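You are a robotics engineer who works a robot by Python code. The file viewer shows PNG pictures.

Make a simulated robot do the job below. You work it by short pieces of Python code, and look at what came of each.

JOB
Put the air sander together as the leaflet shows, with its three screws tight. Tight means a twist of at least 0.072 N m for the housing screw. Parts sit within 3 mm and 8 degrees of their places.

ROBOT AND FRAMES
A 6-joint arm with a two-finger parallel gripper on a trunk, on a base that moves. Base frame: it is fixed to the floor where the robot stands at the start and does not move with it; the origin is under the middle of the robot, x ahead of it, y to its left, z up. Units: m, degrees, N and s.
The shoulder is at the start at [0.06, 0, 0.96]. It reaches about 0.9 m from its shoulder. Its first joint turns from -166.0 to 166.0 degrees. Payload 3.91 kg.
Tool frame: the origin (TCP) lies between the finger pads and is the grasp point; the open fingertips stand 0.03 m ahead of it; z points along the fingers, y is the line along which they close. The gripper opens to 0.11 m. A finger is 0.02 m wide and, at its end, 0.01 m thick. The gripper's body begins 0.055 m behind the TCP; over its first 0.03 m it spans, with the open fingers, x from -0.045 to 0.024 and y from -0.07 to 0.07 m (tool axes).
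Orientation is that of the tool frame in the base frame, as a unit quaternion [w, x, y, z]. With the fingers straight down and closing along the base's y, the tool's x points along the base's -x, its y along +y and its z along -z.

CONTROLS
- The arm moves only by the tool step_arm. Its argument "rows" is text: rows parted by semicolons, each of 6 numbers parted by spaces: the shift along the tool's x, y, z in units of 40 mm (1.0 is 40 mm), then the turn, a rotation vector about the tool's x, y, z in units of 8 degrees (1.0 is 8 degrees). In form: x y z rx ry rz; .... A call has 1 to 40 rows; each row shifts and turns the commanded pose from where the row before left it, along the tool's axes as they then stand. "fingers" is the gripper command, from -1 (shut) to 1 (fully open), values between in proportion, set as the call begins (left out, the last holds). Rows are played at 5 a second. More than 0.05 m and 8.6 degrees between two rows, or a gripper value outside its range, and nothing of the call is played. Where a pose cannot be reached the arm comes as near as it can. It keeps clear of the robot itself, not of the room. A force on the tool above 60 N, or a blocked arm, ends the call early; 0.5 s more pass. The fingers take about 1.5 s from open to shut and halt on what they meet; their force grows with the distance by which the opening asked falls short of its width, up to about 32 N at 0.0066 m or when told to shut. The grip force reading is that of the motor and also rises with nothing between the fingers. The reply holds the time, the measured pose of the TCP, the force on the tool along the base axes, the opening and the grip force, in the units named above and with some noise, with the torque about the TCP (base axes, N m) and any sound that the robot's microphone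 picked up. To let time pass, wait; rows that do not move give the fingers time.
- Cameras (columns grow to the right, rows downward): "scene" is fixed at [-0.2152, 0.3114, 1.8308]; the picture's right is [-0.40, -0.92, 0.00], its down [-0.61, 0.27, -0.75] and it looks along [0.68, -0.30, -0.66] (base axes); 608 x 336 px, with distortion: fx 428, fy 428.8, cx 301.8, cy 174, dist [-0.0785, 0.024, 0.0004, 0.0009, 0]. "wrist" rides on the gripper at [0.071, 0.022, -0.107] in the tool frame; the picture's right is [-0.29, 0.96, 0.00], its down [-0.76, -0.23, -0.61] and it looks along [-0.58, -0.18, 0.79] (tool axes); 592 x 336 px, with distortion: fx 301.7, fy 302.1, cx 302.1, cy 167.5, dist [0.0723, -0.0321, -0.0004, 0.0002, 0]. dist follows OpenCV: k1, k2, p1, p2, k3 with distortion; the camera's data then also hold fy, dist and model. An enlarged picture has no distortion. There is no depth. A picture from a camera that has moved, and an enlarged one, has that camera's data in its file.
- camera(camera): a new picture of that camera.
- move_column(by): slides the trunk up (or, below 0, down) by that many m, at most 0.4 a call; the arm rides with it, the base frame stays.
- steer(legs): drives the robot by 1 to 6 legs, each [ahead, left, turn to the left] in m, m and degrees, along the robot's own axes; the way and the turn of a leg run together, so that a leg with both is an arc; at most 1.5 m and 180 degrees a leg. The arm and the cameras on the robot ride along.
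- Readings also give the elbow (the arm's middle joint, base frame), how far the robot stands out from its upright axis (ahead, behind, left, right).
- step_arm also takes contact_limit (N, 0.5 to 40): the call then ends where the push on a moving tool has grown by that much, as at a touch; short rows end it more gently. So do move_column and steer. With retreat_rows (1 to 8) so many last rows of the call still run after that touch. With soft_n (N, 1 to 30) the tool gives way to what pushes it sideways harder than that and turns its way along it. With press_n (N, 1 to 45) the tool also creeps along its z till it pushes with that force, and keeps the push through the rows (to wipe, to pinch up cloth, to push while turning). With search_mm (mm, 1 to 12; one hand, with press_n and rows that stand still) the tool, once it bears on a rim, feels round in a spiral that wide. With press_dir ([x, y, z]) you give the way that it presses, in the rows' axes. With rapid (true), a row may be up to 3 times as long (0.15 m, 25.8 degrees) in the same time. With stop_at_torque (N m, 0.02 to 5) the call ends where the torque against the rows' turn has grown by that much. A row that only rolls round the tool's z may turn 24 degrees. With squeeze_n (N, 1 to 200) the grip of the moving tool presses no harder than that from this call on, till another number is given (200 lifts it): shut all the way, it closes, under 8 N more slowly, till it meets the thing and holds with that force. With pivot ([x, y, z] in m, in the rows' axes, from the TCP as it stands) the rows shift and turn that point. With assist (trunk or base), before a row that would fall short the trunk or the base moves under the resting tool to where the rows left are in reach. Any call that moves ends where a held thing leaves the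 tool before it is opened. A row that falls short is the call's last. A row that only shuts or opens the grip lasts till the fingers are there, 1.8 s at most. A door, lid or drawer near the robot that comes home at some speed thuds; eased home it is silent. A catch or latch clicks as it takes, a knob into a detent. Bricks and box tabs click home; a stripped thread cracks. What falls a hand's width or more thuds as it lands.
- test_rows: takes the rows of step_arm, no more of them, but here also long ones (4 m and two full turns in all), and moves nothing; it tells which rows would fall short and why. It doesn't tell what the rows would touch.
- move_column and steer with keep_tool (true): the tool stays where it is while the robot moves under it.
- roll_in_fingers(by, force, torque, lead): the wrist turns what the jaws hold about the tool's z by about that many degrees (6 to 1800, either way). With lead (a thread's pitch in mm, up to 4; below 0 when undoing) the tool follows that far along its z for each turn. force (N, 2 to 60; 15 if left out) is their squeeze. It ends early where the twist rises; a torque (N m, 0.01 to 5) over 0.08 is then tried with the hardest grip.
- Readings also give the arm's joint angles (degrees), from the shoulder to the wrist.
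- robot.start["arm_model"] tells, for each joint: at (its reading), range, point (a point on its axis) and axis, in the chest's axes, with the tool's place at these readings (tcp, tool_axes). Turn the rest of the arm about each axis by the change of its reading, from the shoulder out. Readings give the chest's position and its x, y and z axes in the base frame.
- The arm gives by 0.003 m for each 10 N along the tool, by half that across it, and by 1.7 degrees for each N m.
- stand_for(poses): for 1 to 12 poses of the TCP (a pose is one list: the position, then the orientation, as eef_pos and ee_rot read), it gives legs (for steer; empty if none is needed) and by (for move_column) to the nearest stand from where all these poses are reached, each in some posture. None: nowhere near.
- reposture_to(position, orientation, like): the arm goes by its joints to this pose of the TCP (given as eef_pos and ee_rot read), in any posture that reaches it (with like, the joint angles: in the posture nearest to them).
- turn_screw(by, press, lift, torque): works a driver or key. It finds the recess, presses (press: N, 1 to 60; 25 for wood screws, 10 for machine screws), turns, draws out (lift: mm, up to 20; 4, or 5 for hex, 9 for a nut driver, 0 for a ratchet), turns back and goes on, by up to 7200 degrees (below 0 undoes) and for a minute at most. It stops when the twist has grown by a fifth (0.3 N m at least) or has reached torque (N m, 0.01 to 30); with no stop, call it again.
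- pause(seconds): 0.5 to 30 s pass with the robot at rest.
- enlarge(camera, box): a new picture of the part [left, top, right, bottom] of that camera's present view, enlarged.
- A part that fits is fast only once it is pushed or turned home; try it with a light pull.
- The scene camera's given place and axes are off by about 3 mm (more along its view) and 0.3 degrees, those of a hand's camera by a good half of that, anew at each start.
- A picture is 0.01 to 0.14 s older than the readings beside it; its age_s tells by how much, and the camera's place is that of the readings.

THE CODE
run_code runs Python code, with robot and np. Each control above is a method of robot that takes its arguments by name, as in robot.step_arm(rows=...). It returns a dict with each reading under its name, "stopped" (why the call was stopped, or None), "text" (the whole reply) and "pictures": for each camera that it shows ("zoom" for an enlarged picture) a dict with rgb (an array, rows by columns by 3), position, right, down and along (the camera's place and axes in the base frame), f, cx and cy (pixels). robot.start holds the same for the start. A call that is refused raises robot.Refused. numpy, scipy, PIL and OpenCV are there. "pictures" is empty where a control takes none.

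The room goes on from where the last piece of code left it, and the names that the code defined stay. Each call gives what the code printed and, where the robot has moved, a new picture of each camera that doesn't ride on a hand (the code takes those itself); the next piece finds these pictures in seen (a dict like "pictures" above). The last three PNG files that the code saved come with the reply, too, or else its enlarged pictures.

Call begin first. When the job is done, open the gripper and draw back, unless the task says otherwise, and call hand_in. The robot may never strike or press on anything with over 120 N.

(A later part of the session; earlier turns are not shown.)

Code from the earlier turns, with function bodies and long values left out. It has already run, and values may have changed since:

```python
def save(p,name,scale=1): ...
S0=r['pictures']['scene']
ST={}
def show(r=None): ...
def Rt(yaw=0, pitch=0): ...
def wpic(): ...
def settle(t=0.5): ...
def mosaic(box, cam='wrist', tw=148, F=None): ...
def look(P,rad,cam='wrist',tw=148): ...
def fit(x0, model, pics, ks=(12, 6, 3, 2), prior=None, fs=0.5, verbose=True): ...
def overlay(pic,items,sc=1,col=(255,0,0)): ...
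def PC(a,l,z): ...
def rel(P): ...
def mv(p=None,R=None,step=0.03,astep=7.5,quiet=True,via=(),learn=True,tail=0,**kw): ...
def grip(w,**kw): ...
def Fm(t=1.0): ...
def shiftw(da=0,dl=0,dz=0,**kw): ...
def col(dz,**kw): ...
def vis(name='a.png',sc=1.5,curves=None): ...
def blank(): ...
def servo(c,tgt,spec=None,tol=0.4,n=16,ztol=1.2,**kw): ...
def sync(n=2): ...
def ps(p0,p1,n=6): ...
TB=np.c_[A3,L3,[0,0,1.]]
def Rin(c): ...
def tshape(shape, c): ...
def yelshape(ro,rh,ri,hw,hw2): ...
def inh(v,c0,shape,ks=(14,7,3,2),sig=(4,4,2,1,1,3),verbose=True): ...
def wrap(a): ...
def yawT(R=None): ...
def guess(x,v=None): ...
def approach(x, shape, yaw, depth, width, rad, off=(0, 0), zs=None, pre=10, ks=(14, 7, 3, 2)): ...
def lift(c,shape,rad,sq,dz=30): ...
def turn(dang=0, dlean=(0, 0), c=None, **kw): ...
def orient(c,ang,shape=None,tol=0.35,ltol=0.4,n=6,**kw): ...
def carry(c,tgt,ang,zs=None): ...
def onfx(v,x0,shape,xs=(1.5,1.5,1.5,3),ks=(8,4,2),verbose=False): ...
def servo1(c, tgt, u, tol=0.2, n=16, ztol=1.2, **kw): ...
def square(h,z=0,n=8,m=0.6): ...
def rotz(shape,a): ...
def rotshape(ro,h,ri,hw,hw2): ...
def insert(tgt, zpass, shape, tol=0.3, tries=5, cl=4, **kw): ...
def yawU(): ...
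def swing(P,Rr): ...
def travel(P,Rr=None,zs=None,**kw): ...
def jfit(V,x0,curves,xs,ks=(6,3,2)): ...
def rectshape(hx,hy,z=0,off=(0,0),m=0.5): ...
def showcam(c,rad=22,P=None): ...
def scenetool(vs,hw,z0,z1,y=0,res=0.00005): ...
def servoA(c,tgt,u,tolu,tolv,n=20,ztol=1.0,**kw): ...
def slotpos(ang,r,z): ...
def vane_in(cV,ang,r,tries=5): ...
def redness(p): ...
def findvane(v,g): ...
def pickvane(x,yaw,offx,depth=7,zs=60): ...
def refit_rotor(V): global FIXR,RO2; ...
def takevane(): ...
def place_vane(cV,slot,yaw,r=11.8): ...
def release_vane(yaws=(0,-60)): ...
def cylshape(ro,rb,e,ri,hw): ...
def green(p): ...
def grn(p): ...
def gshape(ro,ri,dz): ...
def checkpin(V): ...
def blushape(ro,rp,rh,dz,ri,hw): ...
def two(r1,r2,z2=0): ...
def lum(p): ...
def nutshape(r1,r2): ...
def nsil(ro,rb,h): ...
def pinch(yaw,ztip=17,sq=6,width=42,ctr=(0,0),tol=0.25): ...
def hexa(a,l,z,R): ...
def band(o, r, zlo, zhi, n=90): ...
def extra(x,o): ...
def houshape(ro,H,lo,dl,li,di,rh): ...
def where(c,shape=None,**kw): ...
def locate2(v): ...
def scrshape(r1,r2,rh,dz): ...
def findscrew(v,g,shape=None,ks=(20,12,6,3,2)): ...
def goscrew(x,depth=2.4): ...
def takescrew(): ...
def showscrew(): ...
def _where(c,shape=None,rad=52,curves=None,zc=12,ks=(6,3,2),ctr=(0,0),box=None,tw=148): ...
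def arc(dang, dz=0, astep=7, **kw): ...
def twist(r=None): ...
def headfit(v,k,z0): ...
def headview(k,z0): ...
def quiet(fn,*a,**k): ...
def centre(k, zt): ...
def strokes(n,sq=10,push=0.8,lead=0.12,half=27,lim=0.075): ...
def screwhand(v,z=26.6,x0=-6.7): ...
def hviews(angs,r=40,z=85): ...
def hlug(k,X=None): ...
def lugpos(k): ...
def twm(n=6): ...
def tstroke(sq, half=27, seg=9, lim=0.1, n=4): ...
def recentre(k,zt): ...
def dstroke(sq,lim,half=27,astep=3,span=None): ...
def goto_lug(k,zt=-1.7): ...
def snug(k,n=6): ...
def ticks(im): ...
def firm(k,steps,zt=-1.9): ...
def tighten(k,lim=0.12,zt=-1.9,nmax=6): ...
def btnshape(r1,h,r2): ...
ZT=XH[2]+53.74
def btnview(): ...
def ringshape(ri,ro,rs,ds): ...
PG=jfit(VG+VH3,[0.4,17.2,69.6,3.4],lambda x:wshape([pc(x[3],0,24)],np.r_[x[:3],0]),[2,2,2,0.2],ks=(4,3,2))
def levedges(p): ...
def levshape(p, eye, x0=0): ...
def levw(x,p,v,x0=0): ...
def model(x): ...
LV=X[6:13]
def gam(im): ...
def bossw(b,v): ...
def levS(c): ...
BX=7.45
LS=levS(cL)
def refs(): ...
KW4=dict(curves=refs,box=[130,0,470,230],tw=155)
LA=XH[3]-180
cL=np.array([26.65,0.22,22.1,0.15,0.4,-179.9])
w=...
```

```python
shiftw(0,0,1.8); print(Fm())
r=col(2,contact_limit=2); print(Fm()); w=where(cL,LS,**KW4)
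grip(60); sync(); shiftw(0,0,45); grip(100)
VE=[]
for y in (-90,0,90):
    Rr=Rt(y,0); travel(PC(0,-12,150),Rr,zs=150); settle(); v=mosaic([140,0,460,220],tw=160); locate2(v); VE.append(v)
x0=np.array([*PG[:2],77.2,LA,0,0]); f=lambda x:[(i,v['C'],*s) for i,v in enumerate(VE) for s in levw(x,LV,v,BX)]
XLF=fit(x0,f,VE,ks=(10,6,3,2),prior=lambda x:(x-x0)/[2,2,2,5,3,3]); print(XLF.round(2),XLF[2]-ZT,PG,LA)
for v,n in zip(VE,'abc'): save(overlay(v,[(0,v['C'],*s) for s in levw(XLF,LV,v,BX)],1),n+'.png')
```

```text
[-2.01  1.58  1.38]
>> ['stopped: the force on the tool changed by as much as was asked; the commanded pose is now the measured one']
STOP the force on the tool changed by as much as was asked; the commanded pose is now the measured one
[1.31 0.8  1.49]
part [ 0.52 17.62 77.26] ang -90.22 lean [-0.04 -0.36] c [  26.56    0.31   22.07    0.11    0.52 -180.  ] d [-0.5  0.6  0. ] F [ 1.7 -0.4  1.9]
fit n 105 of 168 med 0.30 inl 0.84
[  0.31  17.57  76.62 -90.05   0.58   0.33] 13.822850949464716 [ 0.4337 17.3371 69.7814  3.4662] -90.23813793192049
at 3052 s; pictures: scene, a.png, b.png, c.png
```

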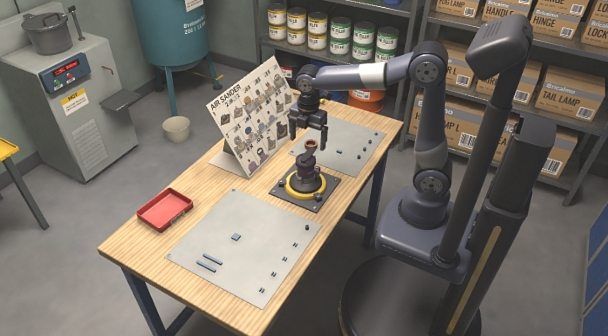

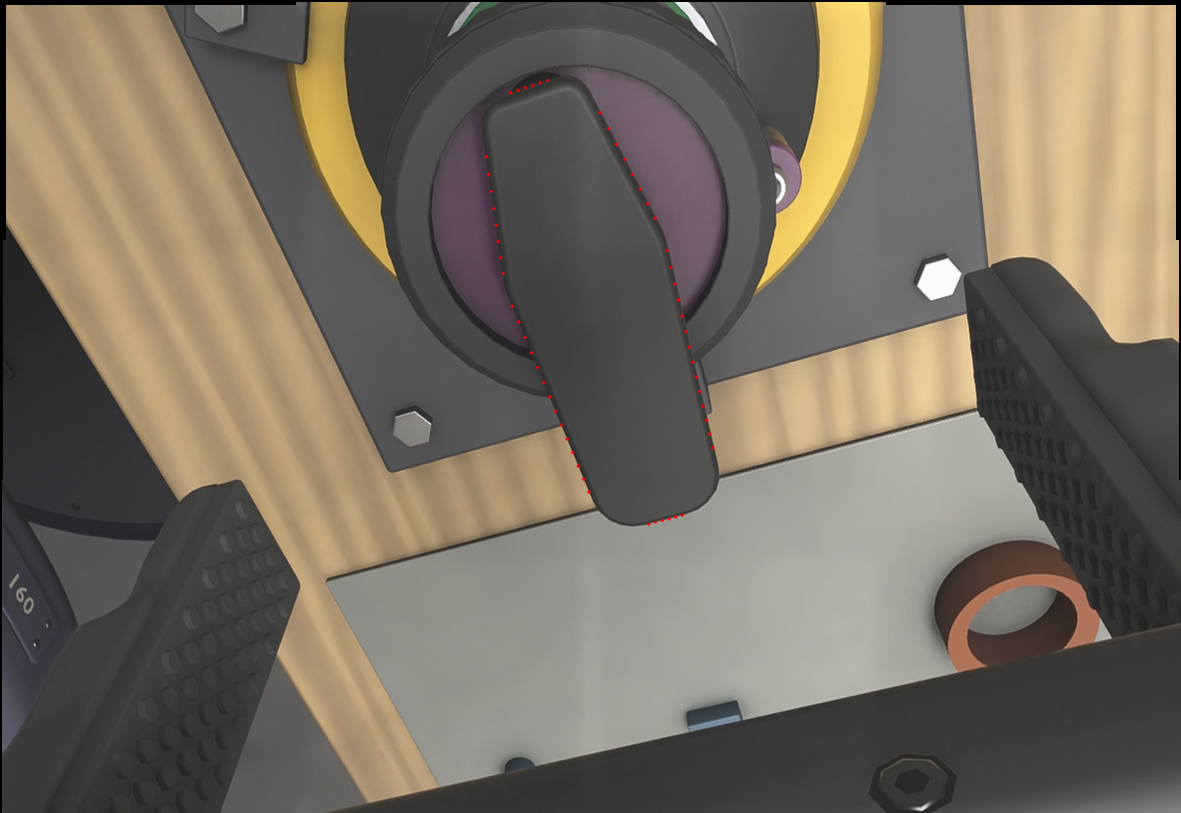

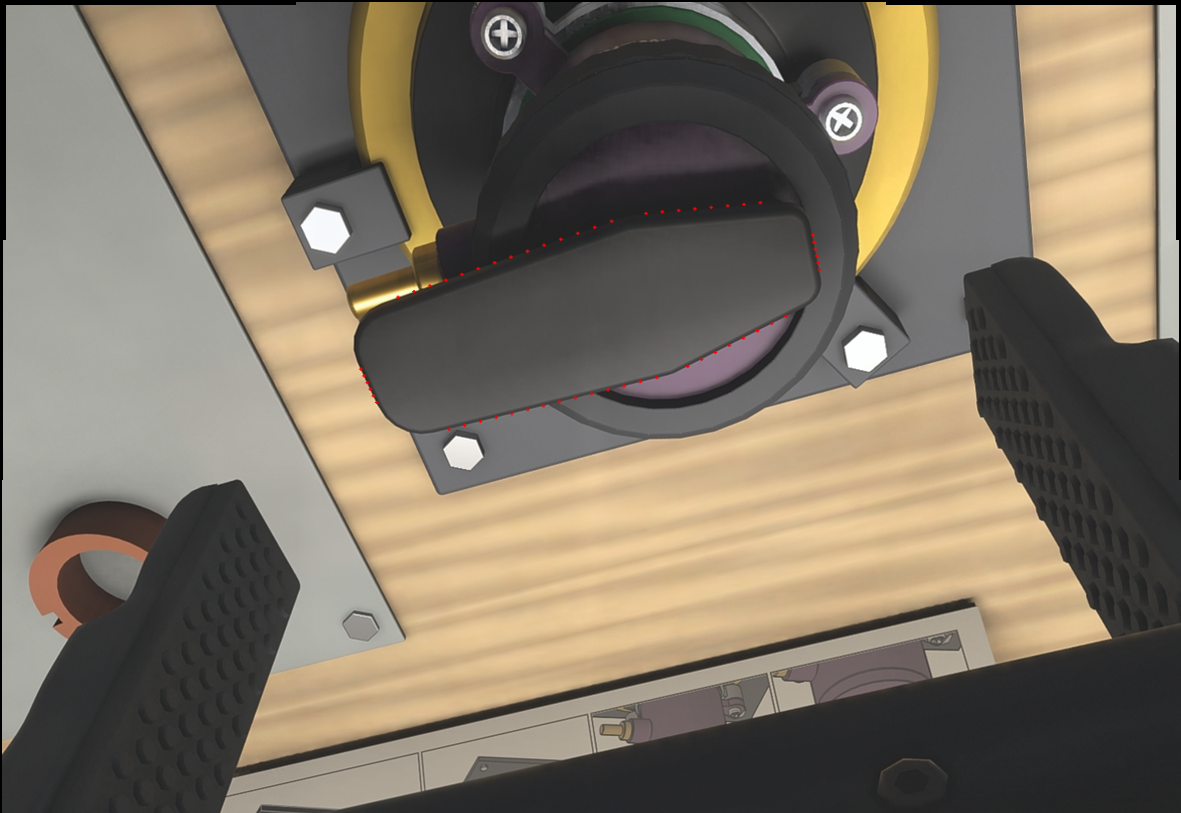

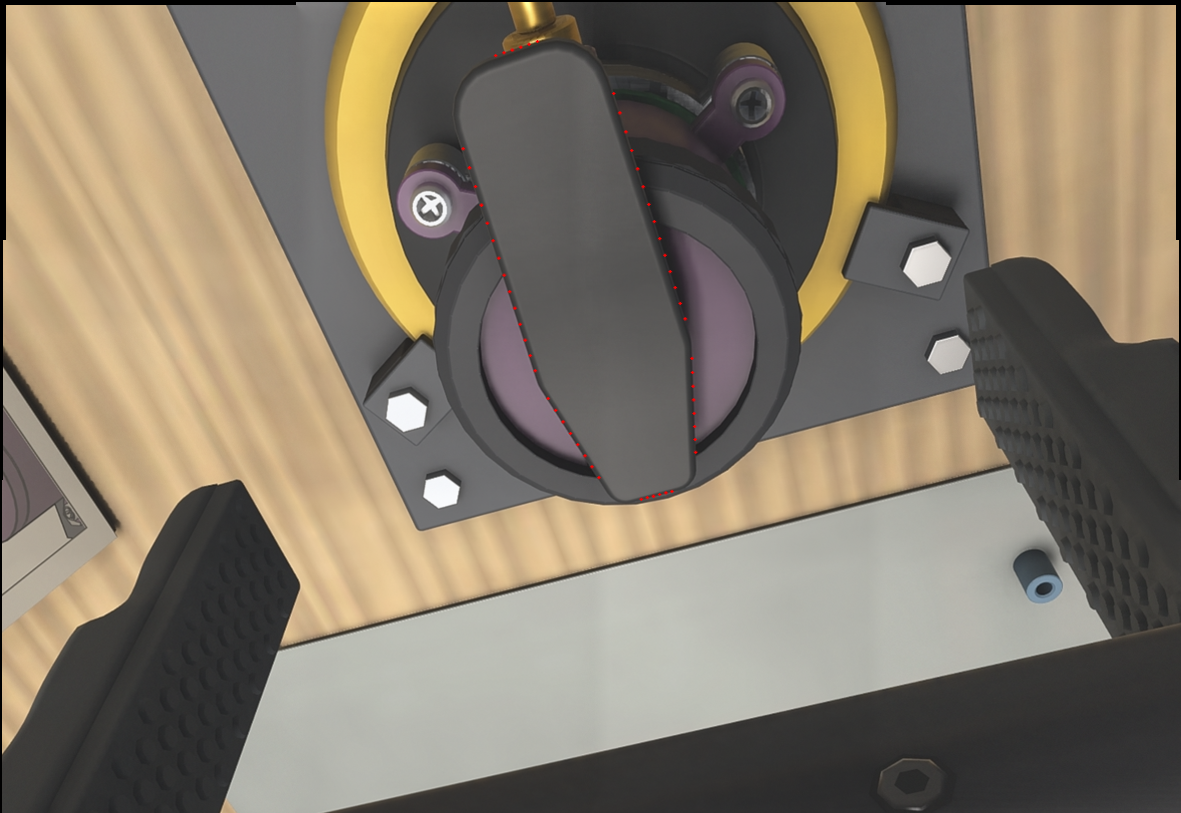

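```python
Rr=Rt(0,45); P=PC(0,-10,45)-Rr[:,2]*0.125
mv(PC(-60,-10,165),Rt(0,0)); mv(P+[0,0,0.02],Rr); mv(P,Rr); settle(); print(rel(ST['p']),rel(wpic()['position']))
v=look(PC(0,-10,35),0.075,tw=130); save(np.ascontiguousarray(v['rgb'][::-1,::-1]),'a.png')
mv(P+[0,0,0.06],Rr); mv(PC(-130,-120,230),Rt(0,0)); grip(110); settle(); show()
vs=look(PC(0,0,20),0.11,'scene',tw=101); save(vs,'b.png',1.5)
im0=S0['rgb']; im1=robot.camera(camera='scene')['pictures']['scene']['rgb']; save(np.vstack([im0,im1]),'c.png',1.6)
```

```text
[-87.7783 -10.2176 132.4276] [-213.5475   12.3081  157.2276]
p [ 0.7481 -0.3199  1.0906] yaw 37.20 tilt [-0.04  0.47] F [-0.3, -1.2, 0.0] M [0.0, 0.02, -0.01] w 0.1094 gf 0.0 stop None
at 3062 s; pictures: scene, a.png, b.png, c.png
```

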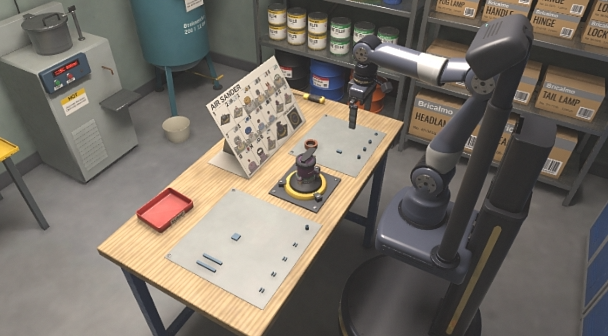

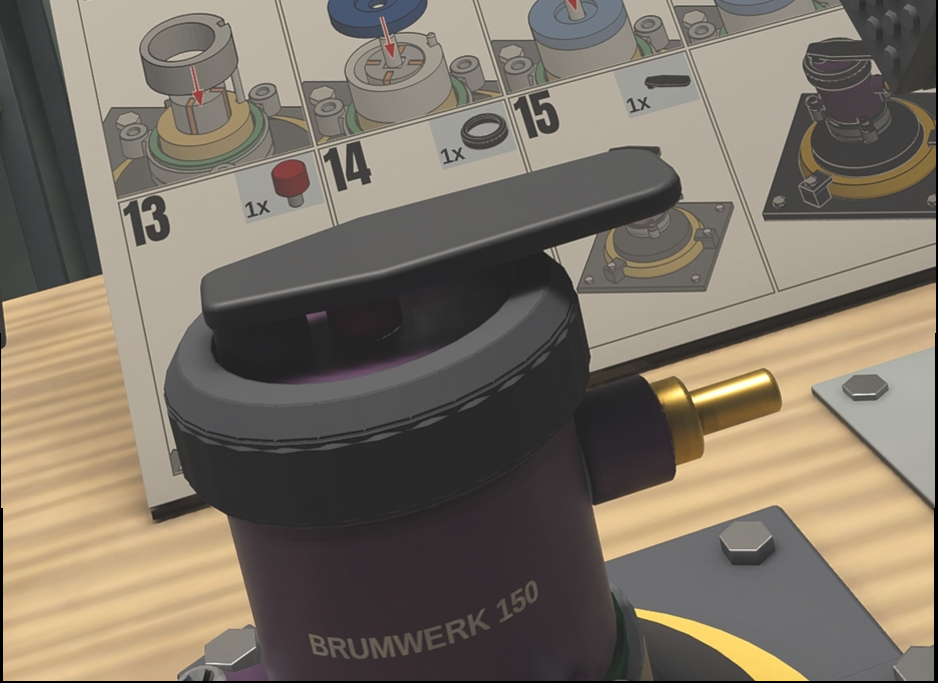

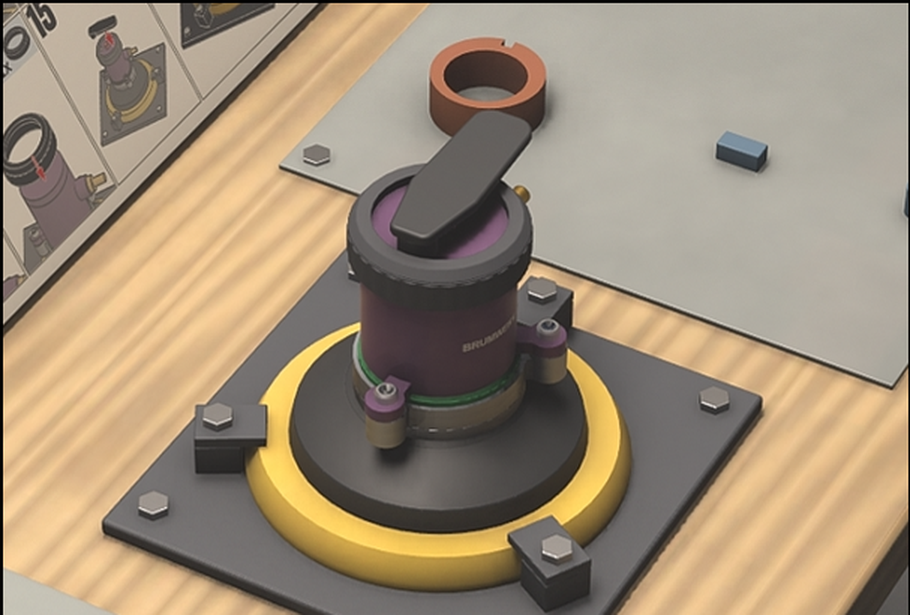

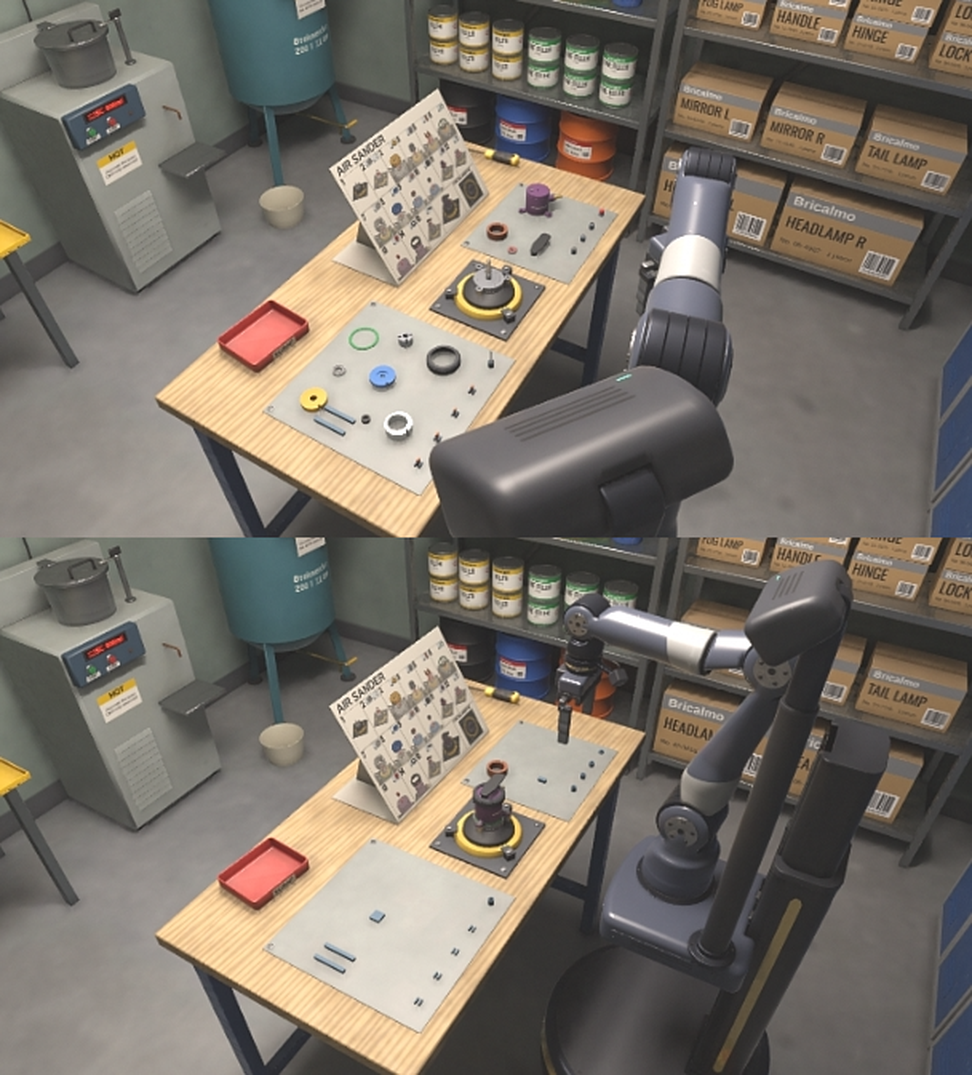

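Request:
hand_in()

```text
Handed in.
```

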